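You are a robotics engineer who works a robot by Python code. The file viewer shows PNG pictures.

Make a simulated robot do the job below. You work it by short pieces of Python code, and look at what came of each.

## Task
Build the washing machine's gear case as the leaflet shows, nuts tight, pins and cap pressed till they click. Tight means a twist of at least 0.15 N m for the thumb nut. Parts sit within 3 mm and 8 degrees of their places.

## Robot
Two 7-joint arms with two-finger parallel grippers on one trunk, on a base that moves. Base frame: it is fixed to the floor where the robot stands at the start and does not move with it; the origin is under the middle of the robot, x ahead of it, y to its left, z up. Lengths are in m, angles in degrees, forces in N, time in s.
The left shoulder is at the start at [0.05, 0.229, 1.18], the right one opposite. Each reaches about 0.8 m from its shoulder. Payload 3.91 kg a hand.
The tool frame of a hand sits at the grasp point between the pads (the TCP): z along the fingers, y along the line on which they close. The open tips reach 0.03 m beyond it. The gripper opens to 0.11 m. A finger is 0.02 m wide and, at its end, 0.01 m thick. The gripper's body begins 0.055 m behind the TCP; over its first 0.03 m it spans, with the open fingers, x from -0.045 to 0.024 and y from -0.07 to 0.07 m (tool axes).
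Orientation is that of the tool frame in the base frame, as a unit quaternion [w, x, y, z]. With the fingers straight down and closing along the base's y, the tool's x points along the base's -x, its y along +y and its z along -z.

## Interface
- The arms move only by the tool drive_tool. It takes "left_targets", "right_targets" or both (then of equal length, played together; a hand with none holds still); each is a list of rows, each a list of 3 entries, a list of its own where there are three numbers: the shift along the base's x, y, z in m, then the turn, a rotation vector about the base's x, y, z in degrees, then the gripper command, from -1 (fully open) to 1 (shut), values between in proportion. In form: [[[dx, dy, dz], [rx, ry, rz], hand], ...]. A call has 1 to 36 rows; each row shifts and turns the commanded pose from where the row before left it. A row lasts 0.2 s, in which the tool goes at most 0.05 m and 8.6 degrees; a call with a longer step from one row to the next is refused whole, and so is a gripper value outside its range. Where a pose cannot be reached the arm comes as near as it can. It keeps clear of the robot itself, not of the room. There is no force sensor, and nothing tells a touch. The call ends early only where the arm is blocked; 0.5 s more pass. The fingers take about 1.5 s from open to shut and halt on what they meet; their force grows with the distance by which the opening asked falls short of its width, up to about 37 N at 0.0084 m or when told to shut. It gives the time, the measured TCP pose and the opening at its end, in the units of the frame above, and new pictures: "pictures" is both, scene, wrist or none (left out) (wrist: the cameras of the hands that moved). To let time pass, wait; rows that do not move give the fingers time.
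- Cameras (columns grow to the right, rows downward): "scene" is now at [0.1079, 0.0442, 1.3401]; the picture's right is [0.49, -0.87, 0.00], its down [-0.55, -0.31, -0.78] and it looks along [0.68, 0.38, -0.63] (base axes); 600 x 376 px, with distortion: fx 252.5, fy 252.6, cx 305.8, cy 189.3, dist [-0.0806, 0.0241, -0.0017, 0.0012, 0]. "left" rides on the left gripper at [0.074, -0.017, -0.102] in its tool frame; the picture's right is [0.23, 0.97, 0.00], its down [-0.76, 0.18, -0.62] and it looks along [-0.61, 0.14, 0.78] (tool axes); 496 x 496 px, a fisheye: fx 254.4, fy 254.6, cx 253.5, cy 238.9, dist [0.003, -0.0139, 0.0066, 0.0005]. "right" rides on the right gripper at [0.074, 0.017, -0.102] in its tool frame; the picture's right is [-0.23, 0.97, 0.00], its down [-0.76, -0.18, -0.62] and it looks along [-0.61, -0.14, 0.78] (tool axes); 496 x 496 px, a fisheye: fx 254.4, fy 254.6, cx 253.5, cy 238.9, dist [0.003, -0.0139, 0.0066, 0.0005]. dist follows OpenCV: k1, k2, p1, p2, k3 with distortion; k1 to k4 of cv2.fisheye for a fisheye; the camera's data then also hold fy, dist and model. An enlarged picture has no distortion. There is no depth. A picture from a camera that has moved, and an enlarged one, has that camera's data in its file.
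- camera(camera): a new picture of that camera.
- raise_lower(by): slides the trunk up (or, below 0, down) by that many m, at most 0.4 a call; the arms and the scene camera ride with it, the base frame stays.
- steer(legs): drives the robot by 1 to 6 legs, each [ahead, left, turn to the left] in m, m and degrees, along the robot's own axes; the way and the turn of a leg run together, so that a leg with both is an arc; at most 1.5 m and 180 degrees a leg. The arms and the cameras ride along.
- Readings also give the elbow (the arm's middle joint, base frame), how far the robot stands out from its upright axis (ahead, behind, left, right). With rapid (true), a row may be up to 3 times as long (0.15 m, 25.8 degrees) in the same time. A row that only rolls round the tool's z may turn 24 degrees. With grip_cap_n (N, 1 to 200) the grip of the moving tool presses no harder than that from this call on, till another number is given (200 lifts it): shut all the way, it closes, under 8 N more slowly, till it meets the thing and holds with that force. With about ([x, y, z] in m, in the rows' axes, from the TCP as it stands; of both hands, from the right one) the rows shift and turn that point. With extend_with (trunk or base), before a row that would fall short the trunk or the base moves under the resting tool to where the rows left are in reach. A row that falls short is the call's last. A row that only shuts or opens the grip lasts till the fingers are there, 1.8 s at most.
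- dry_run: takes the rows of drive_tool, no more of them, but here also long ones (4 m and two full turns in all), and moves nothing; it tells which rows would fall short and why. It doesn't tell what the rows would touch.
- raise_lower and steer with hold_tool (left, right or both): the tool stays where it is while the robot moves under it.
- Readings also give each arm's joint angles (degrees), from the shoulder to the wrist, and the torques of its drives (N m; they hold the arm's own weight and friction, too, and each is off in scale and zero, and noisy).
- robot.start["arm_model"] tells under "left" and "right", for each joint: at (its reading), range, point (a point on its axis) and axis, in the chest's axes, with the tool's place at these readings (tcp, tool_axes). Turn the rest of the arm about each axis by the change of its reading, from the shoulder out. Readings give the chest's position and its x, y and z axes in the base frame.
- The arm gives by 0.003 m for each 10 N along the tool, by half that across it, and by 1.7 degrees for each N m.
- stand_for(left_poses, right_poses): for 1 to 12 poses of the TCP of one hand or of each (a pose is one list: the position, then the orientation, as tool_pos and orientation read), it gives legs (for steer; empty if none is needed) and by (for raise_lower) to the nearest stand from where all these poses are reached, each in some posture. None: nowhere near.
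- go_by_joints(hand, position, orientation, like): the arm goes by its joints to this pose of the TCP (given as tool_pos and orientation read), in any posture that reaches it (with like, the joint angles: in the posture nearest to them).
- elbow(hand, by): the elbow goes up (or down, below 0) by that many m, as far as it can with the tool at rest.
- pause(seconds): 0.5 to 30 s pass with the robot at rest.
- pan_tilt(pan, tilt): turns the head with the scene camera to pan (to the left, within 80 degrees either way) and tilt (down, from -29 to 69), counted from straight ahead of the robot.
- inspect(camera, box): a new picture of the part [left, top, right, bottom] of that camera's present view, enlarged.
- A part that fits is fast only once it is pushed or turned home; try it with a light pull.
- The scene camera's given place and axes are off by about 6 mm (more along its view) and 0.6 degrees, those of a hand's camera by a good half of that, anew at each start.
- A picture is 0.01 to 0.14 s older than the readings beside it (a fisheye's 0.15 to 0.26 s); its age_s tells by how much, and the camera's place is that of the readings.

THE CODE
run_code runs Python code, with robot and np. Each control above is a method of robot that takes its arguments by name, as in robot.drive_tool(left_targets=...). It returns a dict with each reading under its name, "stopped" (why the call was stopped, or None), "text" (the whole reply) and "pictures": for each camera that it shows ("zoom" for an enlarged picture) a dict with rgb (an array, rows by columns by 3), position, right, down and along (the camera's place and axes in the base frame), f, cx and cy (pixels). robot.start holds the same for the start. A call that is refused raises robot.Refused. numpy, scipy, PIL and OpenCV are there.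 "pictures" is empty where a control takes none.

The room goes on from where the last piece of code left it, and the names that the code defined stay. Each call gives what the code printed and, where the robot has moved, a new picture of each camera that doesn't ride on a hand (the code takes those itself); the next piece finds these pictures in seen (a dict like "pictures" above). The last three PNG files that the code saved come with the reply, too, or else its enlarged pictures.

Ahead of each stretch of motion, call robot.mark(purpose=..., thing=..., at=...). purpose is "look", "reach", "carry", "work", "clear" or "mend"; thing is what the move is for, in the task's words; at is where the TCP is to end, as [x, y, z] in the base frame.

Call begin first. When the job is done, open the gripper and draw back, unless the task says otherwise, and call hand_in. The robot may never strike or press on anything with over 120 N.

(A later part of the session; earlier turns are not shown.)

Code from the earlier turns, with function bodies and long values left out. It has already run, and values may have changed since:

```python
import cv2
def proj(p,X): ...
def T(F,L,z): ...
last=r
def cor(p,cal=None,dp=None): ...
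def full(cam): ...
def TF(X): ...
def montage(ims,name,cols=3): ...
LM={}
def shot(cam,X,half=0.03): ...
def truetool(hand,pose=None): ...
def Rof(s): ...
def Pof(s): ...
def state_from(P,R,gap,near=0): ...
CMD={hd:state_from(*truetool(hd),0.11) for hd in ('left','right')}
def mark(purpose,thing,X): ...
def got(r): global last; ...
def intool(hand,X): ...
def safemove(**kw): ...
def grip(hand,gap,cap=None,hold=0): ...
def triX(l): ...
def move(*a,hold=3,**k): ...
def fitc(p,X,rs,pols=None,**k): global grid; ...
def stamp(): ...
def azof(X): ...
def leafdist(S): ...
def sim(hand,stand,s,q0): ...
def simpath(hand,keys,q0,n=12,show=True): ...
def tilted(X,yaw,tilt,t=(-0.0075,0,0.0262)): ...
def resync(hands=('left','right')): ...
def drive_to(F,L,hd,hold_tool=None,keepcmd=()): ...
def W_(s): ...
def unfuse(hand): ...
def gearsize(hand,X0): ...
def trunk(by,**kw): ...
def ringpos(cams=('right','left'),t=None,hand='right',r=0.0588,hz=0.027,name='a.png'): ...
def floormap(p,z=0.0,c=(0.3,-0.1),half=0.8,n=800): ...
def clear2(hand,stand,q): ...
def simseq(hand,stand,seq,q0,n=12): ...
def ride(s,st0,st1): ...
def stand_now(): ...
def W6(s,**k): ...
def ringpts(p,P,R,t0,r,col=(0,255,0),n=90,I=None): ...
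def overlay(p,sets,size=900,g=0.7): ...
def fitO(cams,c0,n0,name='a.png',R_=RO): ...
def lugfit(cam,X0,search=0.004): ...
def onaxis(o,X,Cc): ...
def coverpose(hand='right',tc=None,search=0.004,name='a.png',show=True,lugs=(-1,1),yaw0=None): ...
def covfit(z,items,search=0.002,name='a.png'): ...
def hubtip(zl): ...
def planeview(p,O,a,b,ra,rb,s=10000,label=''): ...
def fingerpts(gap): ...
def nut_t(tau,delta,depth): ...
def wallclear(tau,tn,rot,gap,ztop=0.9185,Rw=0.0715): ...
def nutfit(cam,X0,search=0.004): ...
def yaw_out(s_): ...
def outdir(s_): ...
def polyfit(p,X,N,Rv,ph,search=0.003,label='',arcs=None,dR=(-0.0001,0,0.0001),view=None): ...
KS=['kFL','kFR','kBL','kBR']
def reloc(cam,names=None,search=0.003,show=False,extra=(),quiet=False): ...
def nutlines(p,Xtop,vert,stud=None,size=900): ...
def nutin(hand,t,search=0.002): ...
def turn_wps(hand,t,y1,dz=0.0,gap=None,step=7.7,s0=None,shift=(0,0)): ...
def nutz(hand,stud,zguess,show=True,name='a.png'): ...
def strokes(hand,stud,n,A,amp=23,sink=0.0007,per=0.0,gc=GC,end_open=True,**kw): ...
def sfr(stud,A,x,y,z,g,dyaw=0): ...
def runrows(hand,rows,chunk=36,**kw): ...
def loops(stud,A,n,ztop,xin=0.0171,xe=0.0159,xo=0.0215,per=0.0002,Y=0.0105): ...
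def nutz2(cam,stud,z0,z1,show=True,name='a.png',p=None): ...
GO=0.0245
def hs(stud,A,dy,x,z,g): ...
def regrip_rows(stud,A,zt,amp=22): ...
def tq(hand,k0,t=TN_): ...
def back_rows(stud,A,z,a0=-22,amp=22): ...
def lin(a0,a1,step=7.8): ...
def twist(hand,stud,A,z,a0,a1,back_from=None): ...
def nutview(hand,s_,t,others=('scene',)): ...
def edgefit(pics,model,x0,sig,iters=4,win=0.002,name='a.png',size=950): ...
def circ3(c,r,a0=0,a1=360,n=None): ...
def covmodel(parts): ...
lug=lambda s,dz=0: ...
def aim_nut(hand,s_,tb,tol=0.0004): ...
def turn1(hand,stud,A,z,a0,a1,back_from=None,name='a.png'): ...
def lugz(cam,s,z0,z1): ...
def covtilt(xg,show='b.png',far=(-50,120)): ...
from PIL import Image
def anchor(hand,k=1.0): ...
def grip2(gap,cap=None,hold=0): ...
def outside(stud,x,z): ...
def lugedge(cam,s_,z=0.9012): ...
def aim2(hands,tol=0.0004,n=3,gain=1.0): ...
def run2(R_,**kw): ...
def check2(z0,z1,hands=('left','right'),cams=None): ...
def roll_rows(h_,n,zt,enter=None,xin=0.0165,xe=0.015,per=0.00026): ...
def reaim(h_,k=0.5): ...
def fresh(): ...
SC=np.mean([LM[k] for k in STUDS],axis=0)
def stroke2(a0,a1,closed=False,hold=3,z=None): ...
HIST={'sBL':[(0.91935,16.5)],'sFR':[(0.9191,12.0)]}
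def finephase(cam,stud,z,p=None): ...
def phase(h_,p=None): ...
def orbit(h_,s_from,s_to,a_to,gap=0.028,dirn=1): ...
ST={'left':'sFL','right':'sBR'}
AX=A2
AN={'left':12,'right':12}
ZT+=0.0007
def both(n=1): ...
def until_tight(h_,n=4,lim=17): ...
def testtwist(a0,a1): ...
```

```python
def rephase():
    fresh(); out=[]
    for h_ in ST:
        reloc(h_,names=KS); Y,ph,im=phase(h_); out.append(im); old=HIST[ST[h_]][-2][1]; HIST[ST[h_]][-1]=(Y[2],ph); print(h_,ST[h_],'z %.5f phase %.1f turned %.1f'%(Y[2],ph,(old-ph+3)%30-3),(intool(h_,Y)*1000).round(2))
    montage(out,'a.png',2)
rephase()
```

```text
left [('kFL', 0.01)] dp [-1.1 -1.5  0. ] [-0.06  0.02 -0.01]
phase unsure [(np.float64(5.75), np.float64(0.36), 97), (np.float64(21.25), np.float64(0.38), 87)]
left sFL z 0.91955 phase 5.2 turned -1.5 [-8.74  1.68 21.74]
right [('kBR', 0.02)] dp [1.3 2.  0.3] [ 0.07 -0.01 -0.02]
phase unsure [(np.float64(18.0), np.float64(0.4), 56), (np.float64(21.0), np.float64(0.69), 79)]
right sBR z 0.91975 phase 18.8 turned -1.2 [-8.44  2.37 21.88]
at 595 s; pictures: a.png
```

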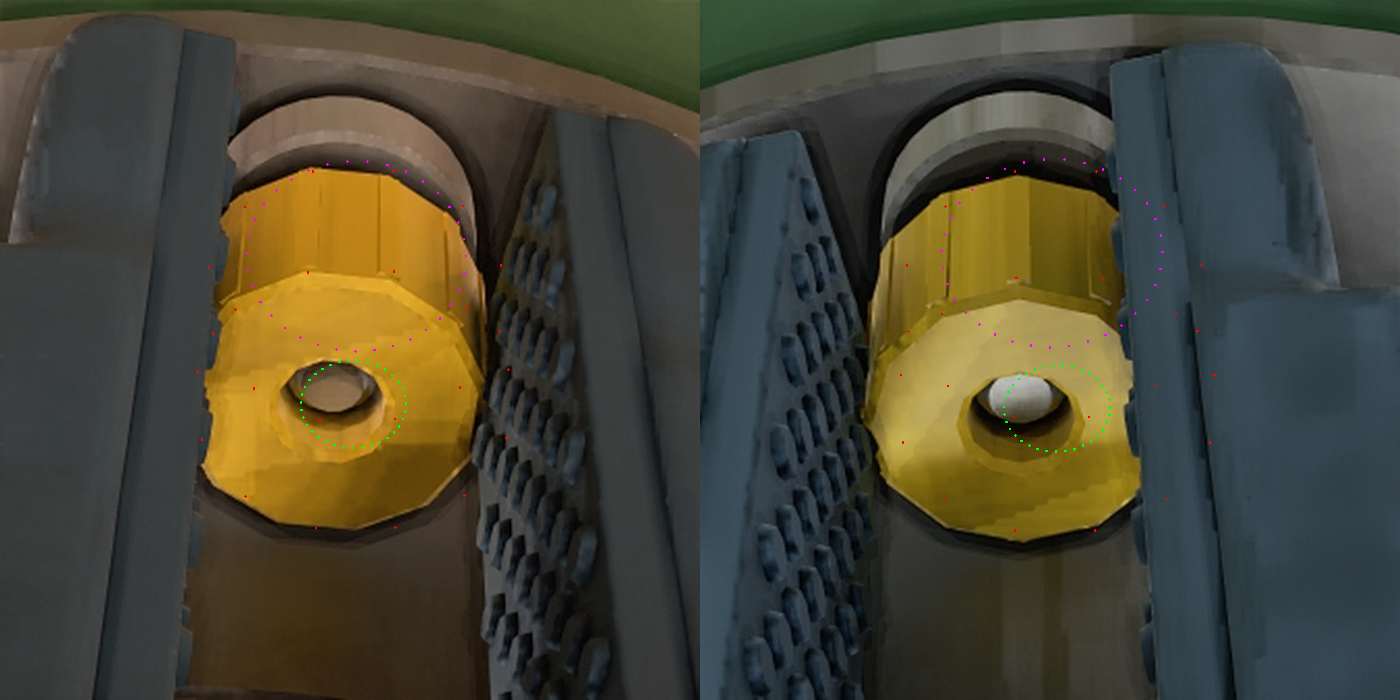

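```python
def orbit2(h_,s_from,s_to,a_to,e,gap=0.028,dirn=1):
    A1=LM[s_from]-e; A2=LM[s_to]-e*0.8; Cc=SC-e; a=AN[h_]
    c=CMD[h_].copy(); c[6]=gap; rows=[c,hs(s_from,A1,a*0.6,0.013,ZT+0.006,gap)]
    az0=azof(LM[s_from]); n=12; y0=yaw_out(s_from)
    for k in range(0,n+1):
        f=k/n; az=az0+dirn*90*f; r_=0.082+0.021+0.004*np.sin(np.pi*f); P=TF(np.r_[Cc[:2],0])+r_*np.array([np.cos(np.radians(az)),np.sin(np.radians(az)),0]); P[2]=ZT+0.013+0.004*np.sin(np.pi*f)
        rows.append(np.r_[P,y0+dirn*90*f+a*0.2*(1-f)+a_to*0.2*f,0,0,gap])
    tail=[hs(s_to,A2,a_to*0.55,0.018,ZT+0.005,gap),hs(s_to,A2,a_to*0.85,0.012,ZT+0.001,gap),hs(s_to,A2,a_to,0.0075,ZT,gap)]; tail+=[tail[-1].copy() for _ in range(3)]
    rows=np.array(rows+tail); rows[:,3]=np.degrees(np.unwrap(np.radians(rows[:,3]))); return list(rows),A2
R_={}; A2={}; AN2={'left':13,'right':12}
for h_,s_ in (('left','sBL'),('right','sFR')):
    e=LM[ST[h_]]-AX[h_]; e[2]=0; R_[h_],A2[h_]=orbit2(h_,ST[h_],s_,AN2[h_],e,dirn=-1)
mark('reach','thumb nut',Pof(R_['right'][-1]))
run2(R_); ST={'left':'sBL','right':'sFR'}; AX=A2; AN=dict(AN2)
out=[]
for h_ in ST:
    reloc(h_,names=KS); Y,ph,im=phase(h_); out.append(im); print(HIST[ST[h_]][-1]); HIST[ST[h_]].append((Y[2],ph)); print(h_,Y[2],ph,(intool(h_,Y)*1000).round(2),((TF(truetool(h_)[0])-CMD[h_][:3])*1000).round(2),last[h_+'_joint torques'][6],last[h_+'_joint angles'])
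montage(out,'a.png',2)
```

```text
t 599.6 gaps 0.0278 0.0279
left [('kFL', 0.02), ('kBL', 0.02)] dp [-0.3  0.1 -0.2] [ 0.01 -0.01 -0.07]
(np.float64(0.9188499999999997), 14.5)
left 0.9191999999999997 14.5 [-6.45 -0.81 21.63] [ 0.98 -2.44  0.82] 0.02 [71.8, 22.7, -89.3, 97.5, 72.8, -86.0, -47.5]
right [('kFL', 0.02), ('kFR', 0.02), ('kBR', 0.03)] dp [ 0.7 -0.1  0.1] [ 0.02  0.01 -0.16]
(np.float64(0.9191999999999997), 10.25)
right 0.9190499999999997 10.25 [-5.82  0.51 20.59] [-0.07  1.82 -0.33] -0.16 [68.4, 32.0, -94.2, 125.8, 65.8, -88.7, 38.5]
at 600 s; pictures: scene, a.png
```

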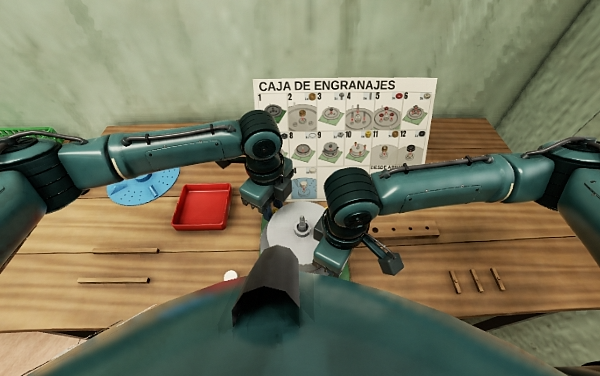

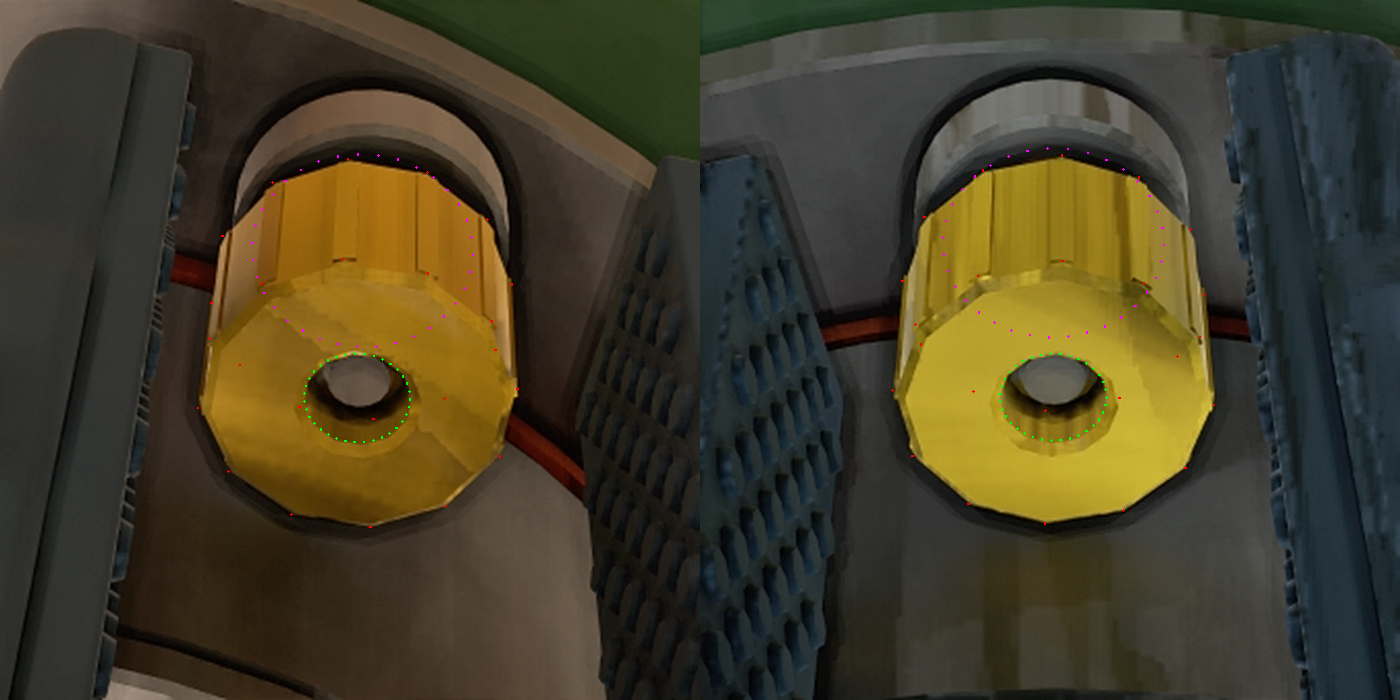

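```python
for h_ in ST: reaim(h_,0.85)
def testtwist(a0,a1):
    R_={}; m1=max(1,max(int(np.ceil(abs(a0[h_]-AN[h_])/8.4-1e-6)) for h_ in a0)); t0={h_:last[h_+'_joint torques'][6] for h_ in a0}
    m2=max(int(np.ceil(abs(a0[h_]-a1[h_])/8.1-1e-6)) for h_ in a0)
    for h_ in a0:
        s_=ST[h_]; A=AX[h_]; rows=[hs(s_,A,AN[h_]+(a0[h_]-AN[h_])*k/m1,0.0068,ZT,GO) for k in range(1,m1+1)]; rows+=[rows[-1]]
        c=rows[-1].copy(); c[6]=0.0; R_[h_]=rows+[c]+[hs(s_,A,a0[h_]+(a1[h_]-a0[h_])*k/m2,0.0068,ZT,0.0) for k in range(1,m2+1)]; AN[h_]=a1[h_]
    run2(R_,grip_cap_n=200); t1={h_:last[h_+'_joint torques'][6] for h_ in a0}; out=[]
    R_={}
    for h_ in a0: c=CMD[h_].copy(); c[6]=GO; R_[h_]=[c,c]
    run2(R_)
    for h_ in a0:
        reloc(h_,names=KS,quiet=True); Y,ph,im=phase(h_); out.append(im); old=HIST[ST[h_]][-1][1]; HIST[ST[h_]].append((Y[2],ph))
        print(h_,ST[h_],'z %.5f phase %.1f turned %.1f of %.0f'%(Y[2],ph,(old-ph+3)%30-3,a0[h_]-a1[h_]),'in tool',(intool(h_,Y)*1000).round(2),'tq7 open %.2f twisted %.2f open %.2f'%(t0[h_],t1[h_],last[h_+'_joint torques'][6]))
    montage(out,'a.png',2)
mark('work','thumb nut',Pof(hs('sFR',AX['right'],-10,0.0068,ZT,0)))
testtwist({'left':15,'right':12},{'left':-5,'right':-8})
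```

```text
t 601.5 gaps 0.0174 0.0173
t 602.2 gaps 0.024 0.0241
left sBL z 0.91890 phase 14.2 turned 0.2 of 20 in tool [-6.58  0.57 20.76] tq7 open 0.02 twisted -0.16 open 0.02
right sFR z 0.91910 phase 10.2 turned 0.0 of 20 in tool [-7.48  1.25 20.51] tq7 open -0.16 twisted 0.01 open -0.15
at 602 s; pictures: scene, a.png
```

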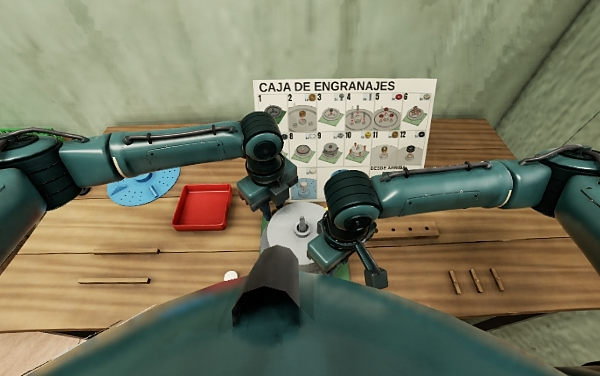

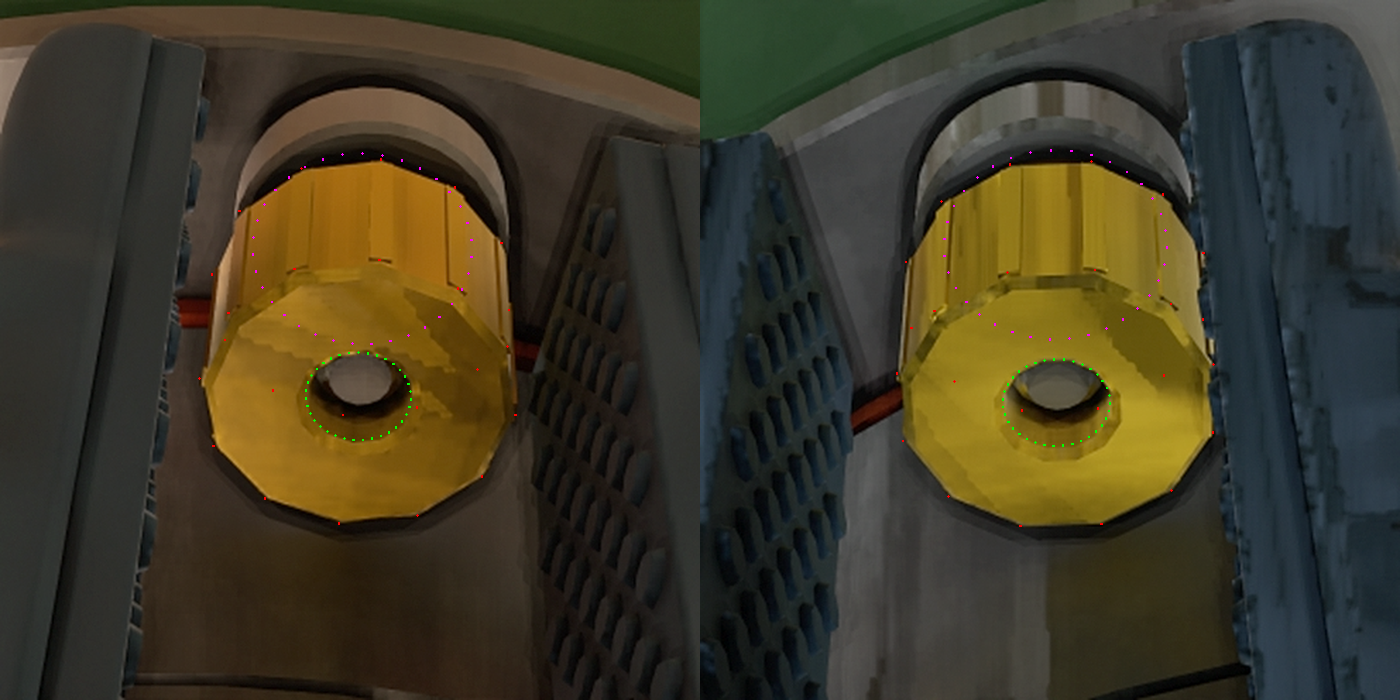

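```python
print(TF(Rof([0,0,0,0,20,0])[:,2]),TF(Rof([0,0,0,0,20,0])[:,0]))
st0=stand_now(); print(st0); qL=last['left_joint angles']; qR=last['right_joint angles']
for st in [(0.31,0.41,-62,1.2474),(0.31,0.41,-62,1.18)]:
    print('STAND',st)
    q=simseq('left',st,[[0.75,0.45,1.05,-60,0,0],[1.0,0.42,1.0,0,25,0],[1.131,0.381,0.867,0,25,0],[1.0,0.42,1.0,0,25,0],[0.68,0.20,1.04,-60,25,0],[0.668,0.188,0.968,-60,25,0],[0.668,0.188,1.04,-60,25,0],[0.88,0.80,0.95,0,0,0],[0.88,0.80,0.868,0,0,0],[0.672,0.181,1.04,-60,0,0],[0.923,0.6375,0.88,0,0,0],[0.672,0.181,1.04,-60,0,0],[0.614,0.3386,0.98,-60,0,0],[0.614,0.3386,0.87,-60,0,0]],[80,25,-85,100,80,-90,0])
```

```text
[ 0.342  -0.     -0.9397] [-0.9397  0.     -0.342 ]
(np.float64(0.31187929790627616), np.float64(0.1973708021402564), -0.09999999999999787, 1.2514)
STAND (0.31, 0.41, -62, 1.2474)
[ 1.    0.42  1.    0.   25.    0.  ] [ 76. 105. -94. 107.  63. -64.  74.] err 0.0020 elb [0.78 0.67 1.26] {'upper': 0.328, 'fore': 0.116, 'wrist': 0.087, 'hand': 0.077, 'table': 0.195, 'wall': 0.152, 'rwall': 0.96}
[ 1.131  0.381  0.867  0.    25.     0.   ] [  66.   73. -103.   53.   83.  -39.   55.] err 0.0002 elb [0.84 0.52 1.2 ] {'upper': 0.231, 'fore': 0.076, 'wrist': 0.068, 'hand': 0.071, 'table': 0.062, 'wall': 0.021, 'rwall': 0.921}
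[ 1.    0.42  1.    0.   25.    0.  ] [ 78. 105. -95. 107.  63. -64.  73.] err 0.0001 elb [0.78 0.67 1.26] {'upper': 0.251, 'fore': 0.076, 'wrist': 0.068, 'hand': 0.071, 'table': 0.074, 'wall': 0.033, 'rwall': 0.925}
[  0.68   0.2    1.04 -60.    25.     0.  ] [ 82.  68. -90. 142.  58. -82.  79.] err 0.0052 elb [0.85 0.49 1.23] {'upper': 0.21, 'fore': 0.119, 'wrist': 0.069, 'hand': 0.033, 'table': 0.199, 'wall': 0.176, 'rwall': 0.751}
[  0.668   0.188   0.968 -60.     25.      0.   ] [ 72.  62. -97. 138.  42. -78.  85.] err 0.0028 elb [0.84 0.46 1.2 ] {'upper': 0.179, 'fore': 0.133, 'wrist': 0.124, 'hand': 0.1, 'table': 0.163, 'wall': 0.429, 'rwall': 0.743}
[  0.668   0.188   1.04  -60.     25.      0.   ] [ 82.  64. -90. 142.  57. -84.  82.] err 0.0002 elb [0.85 0.46 1.22] {'upper': 0.18, 'fore': 0.134, 'wrist': 0.127, 'hand': 0.101, 'table': 0.169, 'wall': 0.441, 'rwall': 0.743}
[0.88 0.8  0.95 0.   0.   0.  ] [  70.  137. -117.   82.  115.  -53.   -5.] err 0.0479 elb [0.64 0.76 1.31] {'upper': 0.236, 'fore': 0.131, 'wrist': 0.094, 'hand': 0.091, 'table': 0.165, 'wall': 0.24, 'rwall': 0.773}
[0.88  0.8   0.868 0.    0.    0.   ] [  82.  131. -132.   74.  113.  -46.   -6.] err 0.0002 elb [0.66 0.76 1.26] {'upper': 0.332, 'fore': 0.477, 'wrist': 0.467, 'hand': 0.457, 'table': 0.083, 'wall': 0.24, 'rwall': 1.292}
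[  0.672   0.181   1.04  -60.      0.      0.   ] [  67.   55.  -67.  124.   81. -100.   67.] err 0.0002 elb [0.84 0.43 1.18] {'upper': 0.153, 'fore': 0.099, 'wrist': 0.094, 'hand': 0.083, 'table': 0.099, 'wall': 0.258, 'rwall': 0.712}
[0.923 0.638 0.88  0.    0.    0.   ] [  52.  114. -111.   91.  115.  -35.   23.] err 0.0002 elb [0.75 0.69 1.31] {'upper': 0.195, 'fore': 0.104, 'wrist': 0.078, 'hand': 0.08, 'table': 0.095, 'wall': 0.197, 'rwall': 0.751}
[  0.672   0.181   1.04  -60.      0.      0.   ] [  59.   53.  -58.  124.   78. -105.   66.] err 0.0002 elb [0.83 0.43 1.15] {'upper': 0.146, 'fore': 0.098, 'wrist': 0.078, 'hand': 0.08, 'table': 0.11, 'wall': 0.219, 'rwall': 0.712}
[  0.614   0.339   0.98  -60.      0.      0.   ] [ 45.  69. -66. 142.  74. -93.  72.] err 0.0468 elb [0.83 0.52 1.16] {'upper': 0.154, 'fore': 0.104, 'wrist': 0.119, 'hand': 0.104, 'table': 0.174, 'wall': 0.429, 'rwall': 0.726}
[  0.614   0.339   0.87  -60.      0.      0.   ] [ 34.  69. -83. 141.  41. -77.  78.] err 0.0437 elb [0.82 0.54 1.14] {'upper': 0.226, 'fore': 0.15, 'wrist': 0.149, 'hand': 0.133, 'table': 0.085, 'wall': 0.459, 'rwall': 0.83}
STAND (0.31, 0.41, -62, 1.18)
[ 1.    0.42  1.    0.   25.    0.  ] [ 81. 107. -85. 109.  68. -75.  67.] err 0.0001 elb [0.77 0.68 1.19] {'upper': 0.324, 'fore': 0.116, 'wrist': 0.087, 'hand': 0.077, 'table': 0.195, 'wall': 0.152, 'rwall': 0.96}
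[ 1.131  0.381  0.867  0.    25.     0.   ] [ 72.  80. -97.  63.  77. -50.  55.] err 0.0001 elb [0.83 0.55 1.16] {'upper': 0.249, 'fore': 0.076, 'wrist': 0.068, 'hand': 0.071, 'table': 0.062, 'wall': 0.022, 'rwall': 0.921}
[ 1.    0.42  1.    0.   25.    0.  ] [ 82. 107. -86. 109.  68. -76.  67.] err 0.0000 elb [0.77 0.68 1.19] {'upper': 0.267, 'fore': 0.076, 'wrist': 0.068, 'hand': 0.071, 'table': 0.074, 'wall': 0.033, 'rwall': 0.924}
[  0.68   0.2    1.04 -60.    25.     0.  ] [ 88.  67. -79. 142.  73. -90.  76.] err 0.0060 elb [0.85 0.48 1.18] {'upper': 0.189, 'fore': 0.119, 'wrist': 0.069, 'hand': 0.033, 'table': 0.199, 'wall': 0.176, 'rwall': 0.751}
[  0.668   0.188   0.968 -60.     25.      0.   ] [ 79.  64. -89. 142.  56. -85.  81.] err 0.0045 elb [0.84 0.47 1.15] {'upper': 0.167, 'fore': 0.131, 'wrist': 0.124, 'hand': 0.1, 'table': 0.163, 'wall': 0.428, 'rwall': 0.743}
[  0.668   0.188   1.04  -60.     25.      0.   ] [ 89.  64. -81. 142.  72. -91.  79.] err 0.0015 elb [0.85 0.46 1.18] {'upper': 0.167, 'fore': 0.131, 'wrist': 0.127, 'hand': 0.101, 'table': 0.169, 'wall': 0.441, 'rwall': 0.741}
[0.88 0.8  0.95 0.   0.   0.  ] [  31.  133. -114.   85.  162.  -43.  -31.] err 0.0506 elb [0.7  0.68 1.35] {'upper': 0.217, 'fore': 0.132, 'wrist': 0.095, 'hand': 0.093, 'table': 0.165, 'wall': 0.24, 'rwall': 0.773}
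[0.88  0.8   0.868 0.    0.    0.   ] [  40.  123. -124.   81.  162.  -35.  -31.] err 0.0002 elb [0.72 0.7  1.29] {'upper': 0.327, 'fore': 0.449, 'wrist': 0.467, 'hand': 0.457, 'table': 0.083, 'wall': 0.24, 'rwall': 1.218}
[  0.672   0.181   1.04  -60.      0.      0.   ] [-32. 145.  29. 123. 124. -55.  53.] err 0.0101 elb [0.76 0.42 1.39] {'upper': 0.203, 'fore': 0.118, 'wrist': 0.094, 'hand': 0.083, 'table': 0.099, 'wall': 0.258, 'rwall': 0.712}
[0.923 0.638 0.88  0.    0.    0.   ] [ 33. 122. -95.  97. 126. -37.  16.] err 0.0002 elb [0.74 0.67 1.3 ] {'upper': 0.231, 'fore': 0.104, 'wrist': 0.078, 'hand': 0.08, 'table': 0.095, 'wall': 0.197, 'rwall': 0.751}
[  0.672   0.181   1.04  -60.      0.      0.   ] [-34. 141.  33. 123. 120. -59.  56.] err 0.0002 elb [0.77 0.42 1.38] {'upper': 0.201, 'fore': 0.104, 'wrist': 0.078, 'hand': 0.08, 'table': 0.11, 'wall': 0.219, 'rwall': 0.712}
[  0.614   0.339   0.98  -60.      0.      0.   ] [-29. 143.  14. 142. 119. -45.  57.] err 0.0584 elb [0.76 0.43 1.39] {'upper': 0.207, 'fore': 0.131, 'wrist': 0.119, 'hand': 0.104, 'table': 0.182, 'wall': 0.429, 'rwall': 0.726}
[  0.614   0.339   0.87  -60.      0.      0.   ] [-64. 134.  21. 142.  66. -46.  95.] err 0.0577 elb [0.82 0.39 1.26] {'upper': 0.147, 'fore': 0.13, 'wrist': 0.135, 'hand': 0.12, 'table': 0.067, 'wall': 0.45, 'rwall': 0.81}
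at 602 s; pictures: none, as the robot has not moved
```

```python
stB=(0.31,0.40,-62,st0[3]); stC=(0.31,0.39,-18,st0[3])
sL=[0.56,0.65,1.04,-10,0,0]; sR=[0.61,0.06,1.04,44,0,0]
q=simseq('left',st0,[CMD['left'][:6],[0.74,0.26,0.99,-135,0,0],[0.70,0.36,1.04,-100,0,0],sL],qL)
q=simseq('left',stB,[ride(sL,st0,stB),[1.05,0.39,0.97,0,25,0],[1.131,0.381,0.867,0,25,0],[1.10,0.385,0.93,0,25,0],[0.88,0.42,1.03,-25,25,0]],q)
print(np.round(ride([0.88,0.42,1.03,-25,25,0],stB,stC),3))
q=simseq('left',stC,[ride([0.88,0.42,1.03,-25,25,0],stB,stC),[0.668,0.188,1.04,-45,25,0],[0.668,0.188,0.968,-45,25,0],[0.668,0.188,1.04,-45,25,0],[0.88,0.80,0.95,0,0,0],[0.88,0.80,0.868,0,0,0],[0.672,0.181,1.04,-45,0,0],[0.923,0.6375,0.88,0,0,0],[0.672,0.181,1.04,-45,0,0],[0.614,0.3386,0.98,-45,0,0],[0.614,0.3386,0.87,-45,0,0]],q)
print(np.round(ride(sR,st0,stB),3),np.round(ride(sR,st0,stC),3))
```

```text
[   0.74    0.26    0.99 -135.      0.      0.  ] [ 77.  26. -87. 101.  78. -90. -60.] err 0.0000 elb [0.64 0.54 1.19] {'upper': 0.303, 'fore': 0.073, 'wrist': 0.048, 'hand': 0.049, 'table': 0.16, 'wall': 0.324, 'rwall': 0.771}
[   0.7     0.36    1.04 -100.      0.      0.  ] [ 78.  47. -81. 119.  83. -94. -29.] err 0.0002 elb [0.59 0.64 1.21] {'upper': 0.327, 'fore': 0.09, 'wrist': 0.064, 'hand': 0.065, 'table': 0.209, 'wall': 0.33, 'rwall': 0.795}
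[  0.56   0.65   1.04 -10.     0.     0.  ] [ 72. 112. -81. 129.  90. -80.   8.] err 0.0000 elb [0.27 0.72 1.28] {'upper': 0.428, 'fore': 0.189, 'wrist': 0.17, 'hand': 0.149, 'table': 0.255, 'wall': 0.422, 'rwall': 0.926}
[ 1.05  0.39  0.97  0.   25.    0.  ] [ 71.  95. -93.  92.  66. -57.  70.] err 0.0000 elb [0.81 0.62 1.25] {'upper': 0.306, 'fore': 0.071, 'wrist': 0.059, 'hand': 0.042, 'table': 0.165, 'wall': 0.102, 'rwall': 0.925}
[ 1.131  0.381  0.867  0.    25.     0.   ] [ 61.  74. -98.  53.  83. -39.  54.] err 0.0002 elb [0.84 0.52 1.2 ] {'upper': 0.23, 'fore': 0.066, 'wrist': 0.058, 'hand': 0.065, 'table': 0.062, 'wall': 0.022, 'rwall': 0.921}
[ 1.1    0.385  0.93   0.    25.     0.   ] [ 69.  86. -96.  74.  72. -49.  62.] err 0.0002 elb [0.83 0.57 1.23] {'upper': 0.236, 'fore': 0.073, 'wrist': 0.065, 'hand': 0.069, 'table': 0.068, 'wall': 0.024, 'rwall': 0.921}
[  0.88   0.42   1.03 -25.    25.     0.  ] [ 71. 123. -90. 134.  64. -55.  58.] err 0.0000 elb [0.71 0.72 1.3 ] {'upper': 0.294, 'fore': 0.071, 'wrist': 0.063, 'hand': 0.063, 'table': 0.134, 'wall': 0.07, 'rwall': 0.928}
[ 0.706  0.8    1.03  19.    25.     0.   ]
[  0.668   0.188   1.04  -45.     25.      0.   ] [ 82.   8. -90. 107.  58. -84.  73.] err 0.0369 elb [0.73 0.52 1.21] {'upper': 0.269, 'fore': 0.177, 'wrist': 0.144, 'hand': 0.118, 'table': 0.226, 'wall': 0.42, 'rwall': 0.733}
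[  0.668   0.188   0.968 -45.     25.      0.   ] [ 75.   8. -97. 104.  50. -77.  74.] err 0.0001 elb [0.72 0.52 1.17] {'upper': 0.269, 'fore': 0.17, 'wrist': 0.135, 'hand': 0.104, 'table': 0.163, 'wall': 0.447, 'rwall': 0.733}
[  0.668   0.188   1.04  -45.     25.      0.   ] [ 82.   8. -90. 107.  58. -84.  73.] err 0.0001 elb [0.73 0.52 1.21] {'upper': 0.269, 'fore': 0.17, 'wrist': 0.136, 'hand': 0.106, 'table': 0.17, 'wall': 0.447, 'rwall': 0.733}
[0.88 0.8  0.95 0.   0.   0.  ] [ 74.  78. -91.  75.  91. -73.  14.] err 0.0002 elb [0.6  0.85 1.23] {'upper': 0.315, 'fore': 0.176, 'wrist': 0.13, 'hand': 0.113, 'table': 0.165, 'wall': 0.24, 'rwall': 0.785}
[0.88  0.8   0.868 0.    0.    0.   ] [ 65.  72. -95.  66.  95. -61.  12.] err 0.0002 elb [0.62 0.83 1.2 ] {'upper': 0.487, 'fore': 0.477, 'wrist': 0.467, 'hand': 0.457, 'table': 0.083, 'wall': 0.24, 'rwall': 1.34}
[  0.672   0.181   1.04  -45.      0.      0.   ] [ 85.   0. -89.  85.  85. -91.  57.] err 0.0002 elb [0.72 0.48 1.23] {'upper': 0.236, 'fore': 0.118, 'wrist': 0.094, 'hand': 0.088, 'table': 0.099, 'wall': 0.259, 'rwall': 0.707}
[0.923 0.638 0.88  0.    0.    0.   ] [ 69.  55. -92.  68.  86. -68.  32.] err 0.0002 elb [0.68 0.77 1.18] {'upper': 0.269, 'fore': 0.104, 'wrist': 0.078, 'hand': 0.081, 'table': 0.095, 'wall': 0.197, 'rwall': 0.748}
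[  0.672   0.181   1.04  -45.      0.      0.   ] [ 85.   0. -89.  85.  85. -91.  57.] err 0.0001 elb [0.72 0.48 1.23] {'upper': 0.236, 'fore': 0.104, 'wrist': 0.078, 'hand': 0.081, 'table': 0.11, 'wall': 0.22, 'rwall': 0.707}
[  0.614   0.339   0.98  -45.      0.      0.   ] [ 79.  25. -96. 123.  76. -86.  72.] err 0.0000 elb [0.73 0.61 1.19] {'upper': 0.245, 'fore': 0.135, 'wrist': 0.119, 'hand': 0.101, 'table': 0.195, 'wall': 0.429, 'rwall': 0.721}
[  0.614   0.339   0.87  -45.      0.      0.   ] [  68.   24. -106.  114.   61.  -77.   69.] err 0.0002 elb [0.72 0.61 1.14] {'upper': 0.344, 'fore': 0.192, 'wrist': 0.179, 'hand': 0.158, 'table': 0.085, 'wall': 0.482, 'rwall': 0.864}
[  0.329   0.072   1.04  -17.9     0.      0.   ] [ 0.551  0.168  1.04  26.1    0.     0.   ]
at 602 s; pictures: none, as the robot has not moved
```

```python
for h_ in ST: anchor(h_,0.7)
uL=TF(outdir('sBL')); uR=TF(outdir('sFR'))
mark('clear','thumb nut',T(0.56,0.65,1.04))
safemove(left=[dict(dF=0.004*uL[0],dL=0.004*uL[1],dz=0.025,gap=0.03,v=0.02),dict(F=0.735,L=0.27,z=1.0,dyaw=8),dict(F=0.70,L=0.36,z=1.04,yaw=-103,gap=0.036),dict(F=0.56,L=0.65,z=1.04,yaw=-15)],
         right=[dict(dF=0.004*uR[0],dL=0.004*uR[1],dz=0.025,gap=0.03,v=0.02),dict(F=0.60,L=0.06,z=1.02),dict(F=0.60,L=-0.10,z=1.04,yaw=30,gap=0.045)],hold=3)
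reloc('scene')
z=robot.inspect(camera='scene',box=[255,110,440,210])['pictures']['zoom']; Image.fromarray(z['rgb']).save('a.png')
for nm,box in (('b.png',[345,125,430,170]),('c.png',[260,160,350,205])):
    z=robot.inspect(camera='scene',box=box)['pictures']['zoom']; Image.fromarray(cv2.resize(z['rgb'],None,fx=2,fy=2,interpolation=cv2.INTER_CUBIC)).save(nm)
```

```text
left anchored by [ 0.51 -2.   -0.34]
right anchored by [-0.16  0.42 -0.36]
23 rows: every row is in reach
left cmd [  0.56    0.65    1.04  -15.      0.      0.      0.036] | meas-cmd mm [-0.1 -1.1  1.1] deg [-0.2 -0.  -0.2] gap 0.0362 q [75, 112, -84, 129, 90, -81, 3]
right cmd [ 0.6   -0.1    1.04  30.     0.     0.     0.045] | meas-cmd mm [-2.4  1.9  0.2] deg [ 0.1 -0.2 -0.3] gap 0.0452 q [72, 83, -76, 140, 85, -89, 27]
scene [('kBL', 0.0), ('kBR', 0.01), ('sFR', 0.01)] dp [ 0.1 -0.2 -0.1] [0.   0.01 0.01]
at 607 s; pictures: scene, a.png, b.png, c.png
```

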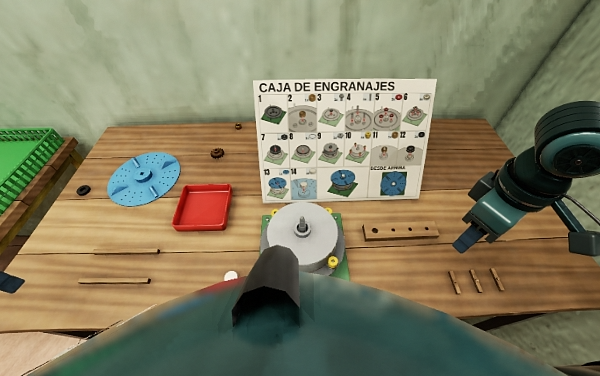

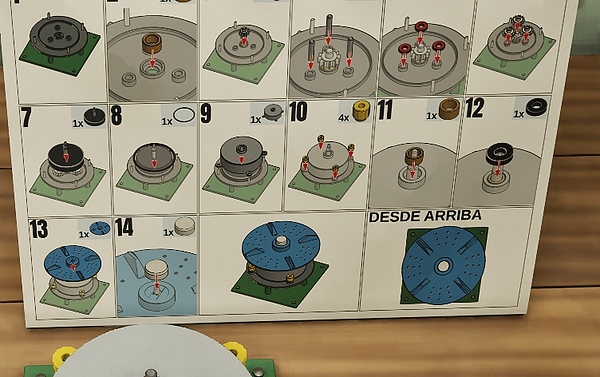

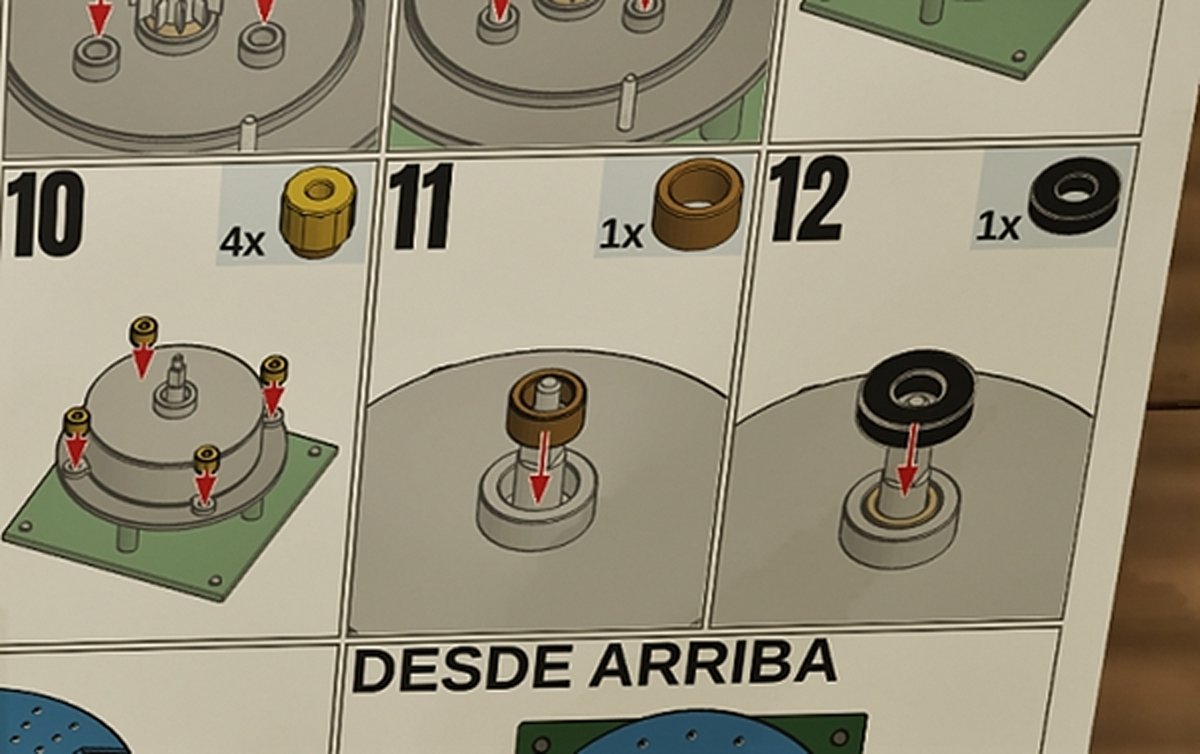

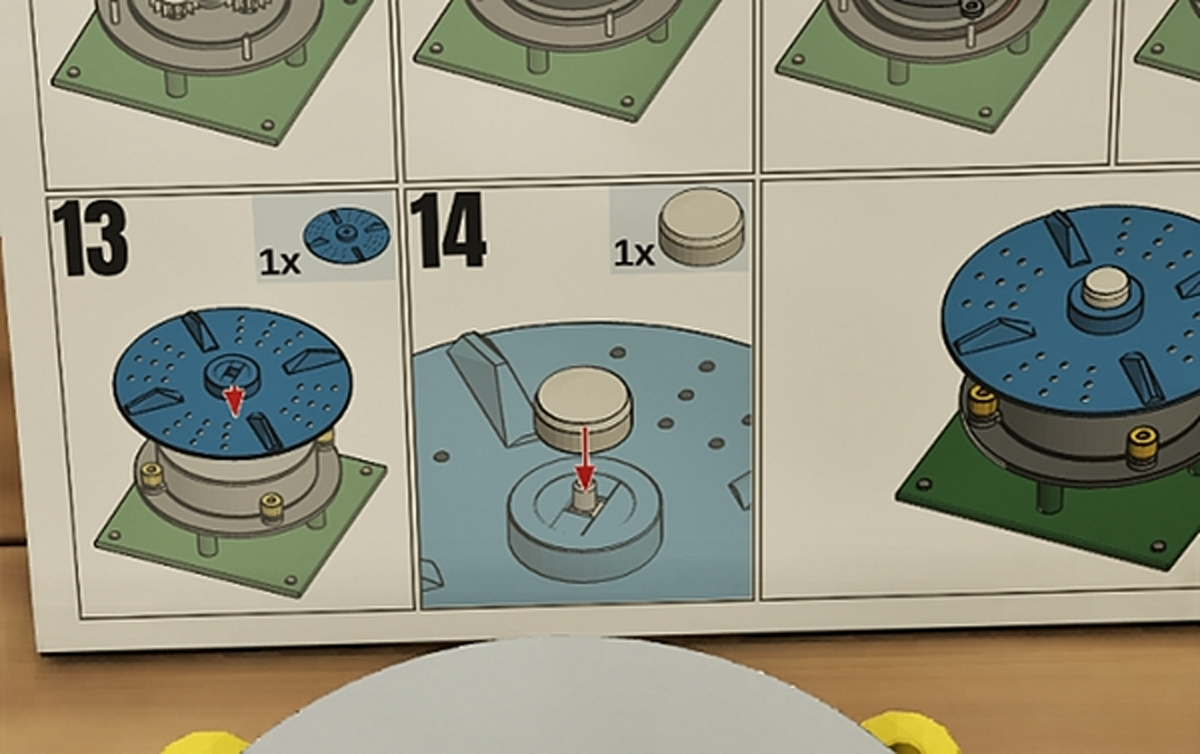

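```python
OB={}
def hubshaft(cam,show='a.png',hub=True):
    p=shot(cam,np.r_[SC[:2],0.968],0.036); q=cor(p); sets=[]
    if hub:
        Xh0=np.r_[SC[:2],0.951]; Xh,rr,ov=fitc(p,Xh0,[0.0118,0.0170],[0,0],search=0.002,win=0.0004); print('hub',(TF(Xh-Xh0)*1000).round(2),rr); OB.setdefault('hub',[]).append((p,Xh)); sets+=[(proj(q,circ3(Xh,r_,0,360,50)[0]),(255,0,0)) for r_ in rr]
    pt=shot(cam,np.r_[SC[:2],0.991],0.012); Xt0=np.r_[SC[:2],0.9911]; Xt,rr2,ov2=fitc(pt,Xt0,[0.0024],[0],search=0.003,win=0.0003); print('tip',(TF(Xt-Xt0)*1000).round(2),rr2); OB.setdefault('tip',[]).append((pt,Xt))
    sets+=[(proj(q,circ3(Xt,rr2[0],0,360,16)[0]),(0,255,0))]+[(proj(q,circ3(np.r_[Xt[:2],z],0.007,0,360,40)[0]),(0,255,255)) for z in (0.963,0.9511)]
    if show: montage([overlay(p,sets,900,0.9)],show,1)
hubshaft('scene',None)
p=shot('scene',LM['bushB'],0.025); Xb,rr,ov=fitc(p,LM['bushB']+[0,0,0.0008],[0.0078,0.0105],[0,0],search=0.004,win=0.0005); print(TF(Xb),rr); OB['bush']=[(p,Xb)]
mark('reach','bronze bush',T(1.131,0.381,0.867))
r=drive_to(0.31,0.40,-62)
r=robot.pan_tilt(pan=42,tilt=42); got(r); stamp(); reloc('scene')
hubshaft('scene'); print((TF(triX(OB['hub']))*1000).round(2),(TF(triX(OB['tip']))*1000).round(2))
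```

```text
hub [ 0.06 -0.23  0.  ] [0.0118 0.0171]
tip [-0.97  0.17  0.  ] [0.0024]
[1.1387 0.3806 0.852 ] [0.0072 0.011 ]
leg [ -0.111   0.181 -61.9  ]
[] None stand [0.3109 0.3998 0.    ] -60.099999999999994 t 610.0
left cmd [  0.8253   0.4154   1.04   -74.7789   0.       0.       0.036 ] | meas-cmd mm [0. 0. 0.] deg [ 0.  -0.1 -0.2] gap 0.0362 q [75, 112, -84, 129, 90, -81, 3]
right cmd [  0.1992   0.0043   1.0395 -29.6107   0.       0.       0.045 ] | meas-cmd mm [0. 0. 0.] deg [ 0.  -0.2 -0.4] gap 0.0452 q [72, 83, -76, 140, 85, -89, 27]
elbows [0.7439 0.698  1.2806] [-0.0994  0.0403  1.2394]
scene [('kFL', 0.01), ('kFR', 0.0), ('kBL', 0.01), ('sFL', 0.02)] dp [-0.2 -0.3  0. ] [-0.01  0.    0.02]
hub [-0.43  0.18  0.  ] [0.0113 0.0169]
tip [-1.2   0.03  0.  ] [0.0028]
tri [0.6728 0.1804 0.9499] resid mm [0.21 0.21]
tri [0.671  0.1808 0.9915] resid mm [0.1 0.1]
[672.78 180.41 949.88] [670.97 180.85 991.53]
at 612 s; pictures: scene, a.png
```

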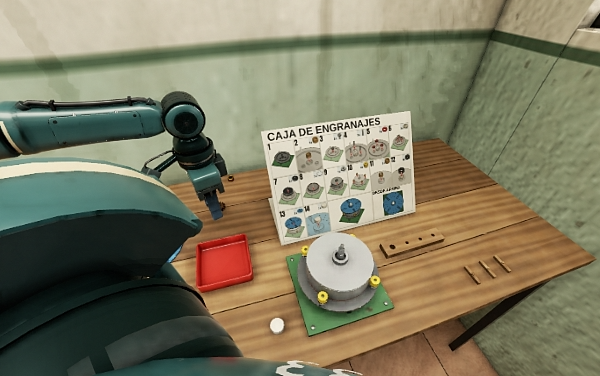

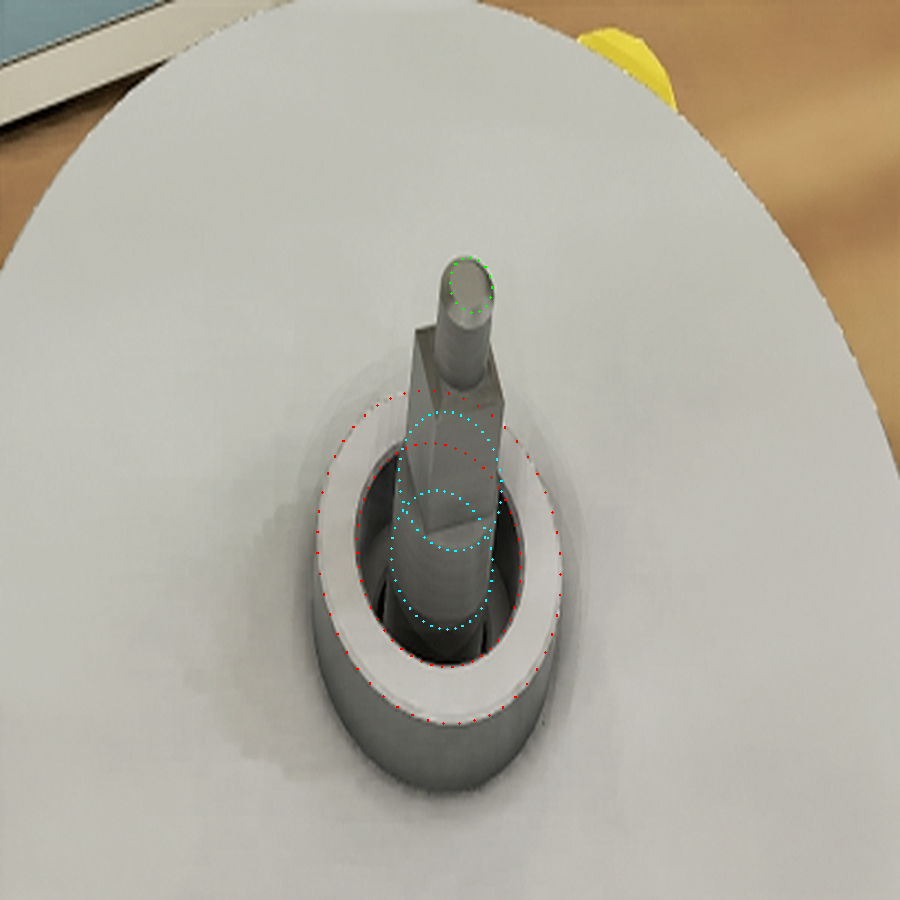

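```python
p=shot('scene',LM['bushB'],0.025); Xb,rr,ov=fitc(p,T(1.1392,0.3806,0.852),[0.0073,0.011],[0,0],search=0.004,win=0.0005); print(TF(Xb),rr); OB['bush'].append((p,Xb))
gB=np.array([1.1395-0.008,0.3807,0.875])
safemove(left=[dict(F=0.95,L=0.42,z=1.02,yaw=-30,tilt=12),dict(F=1.08,L=0.385,z=0.945,yaw=0,tilt=25),dict(F=gB[0]-0.003,L=gB[1],z=gB[2]+0.016,v=0.02)])
p=shot('left',T(1.1395,0.3807,0.848),0.022); Xb,rr,ov2=fitc(p,T(1.1395,0.3807,0.852),[0.0076,0.0107],[0,0],search=0.004,win=0.0005); print(TF(Xb),rr); q=cor(p)
montage([overlay(p,[(proj(q,circ3(Xb+[0,0,dz],r_,0,360,50)[0]),(255,0,0)) for r_,dz in ((rr[0],0),(rr[1],0),(0.011,-0.0115))],800,0.8),cv2.resize(full('left')['rgb'],(800,800))],'a.png',2)
print((TF(truetool('left')[0])*1000).round(2))
```

```text
[1.1388 0.381  0.852 ] [0.0072 0.0109]
19 rows: every row is in reach
left cmd [ 1.1285  0.3807  0.891   0.     25.      0.      0.036 ] | meas-cmd mm [ 0.9 -0.  -1.2] deg [ 0.  -0.  -0.4] gap 0.0362 q [66, 74, -98, 56, 80, -43, 54]
[1.1388 0.3806 0.852 ] [0.0072 0.0108]
[1128.83  380.76  890.76]
at 615 s; pictures: scene, a.png
```

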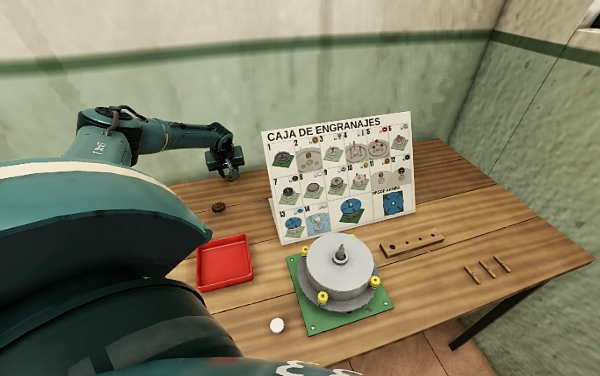

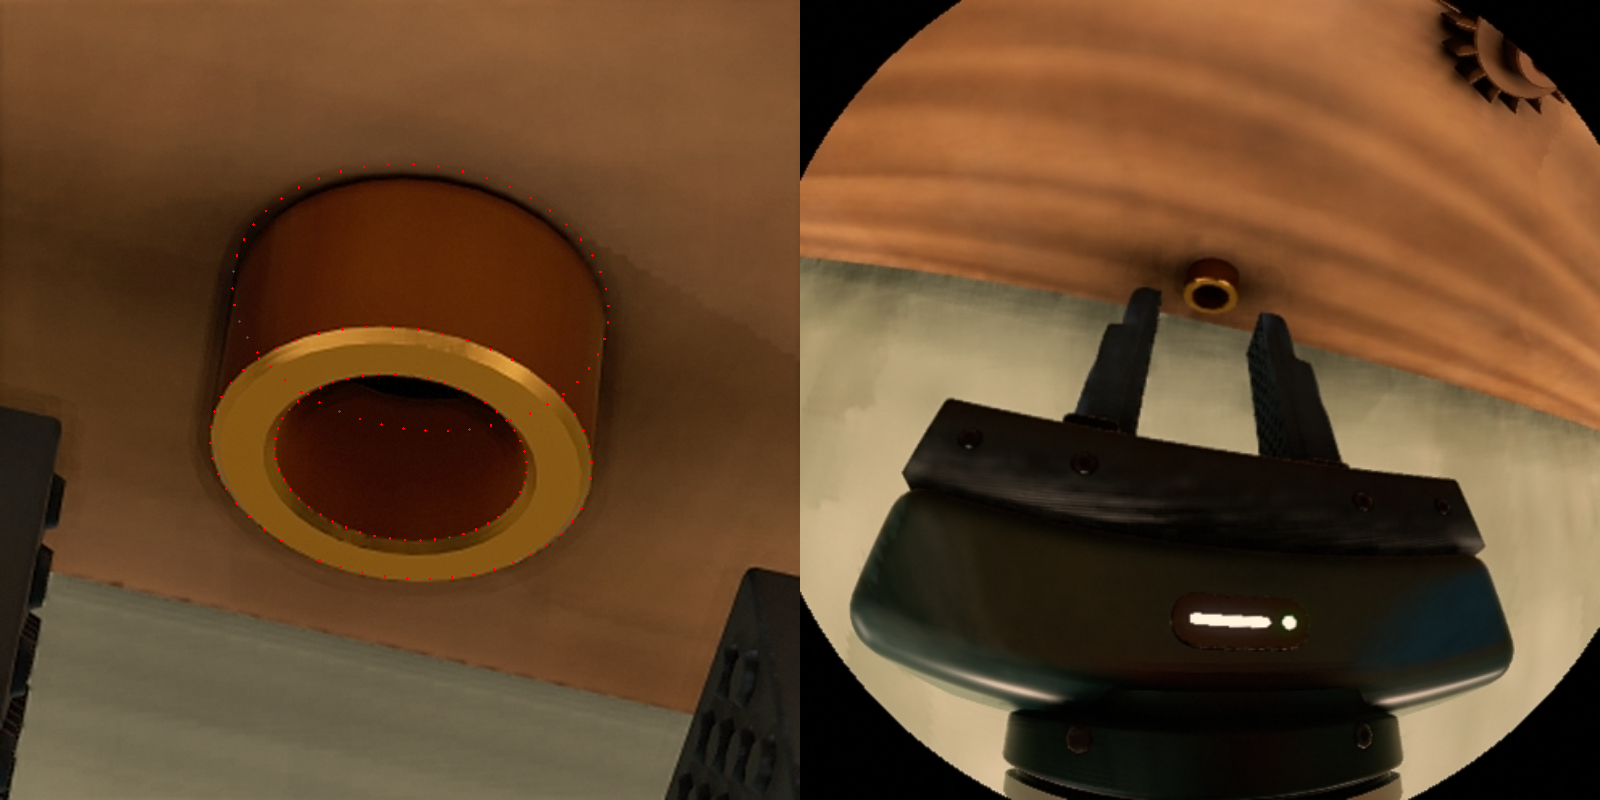

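```python
move(left=[dict(F=gB[0],L=0.3806,z=gB[2],v=0.008,gap=0.03)],smooth=1,hold=1,quiet=True)
grip('left',0,20,hold=1)
def bushfit(cam,X0,search=0.003,show=None):
    p=shot(cam,X0-[0,0,0.005],0.02); X,rr,ov2=fitc(p,X0,[0.0073],[0],search=search,win=0.0003); q=cor(p)
    im=overlay(p,[(proj(q,circ3(X+[0,0,dz],r_,0,360,50)[0]),c) for r_,dz,c in ((rr[0],0,(0,255,0)),(0.011,0,(255,0,0)),(0.011,-0.0108,(255,0,0)))],800,0.8); return p,X,rr,im
p,Xb,rr,im=bushfit('left',T(1.1396,0.3806,0.8514)); tB=intool('left',Xb); print(TF(Xb),rr,(tB*1000).round(2),(TF(truetool('left')[0])*1000).round(2),state_from(*truetool('left'),0)[3:6])
ps,Xs,rs,ims=bushfit('scene',T(1.1396,0.3806,0.8514)); montage([im,ims],'a.png',2)
```

```text
left gap 0.021 
[1.1394 0.3802 0.8514] [0.0078] [ 3.24 -0.2  25.08] [1131.72  380.45  875.49] [-0.0288 25.0257 -0.0921]
at 618 s; pictures: scene, a.png
```

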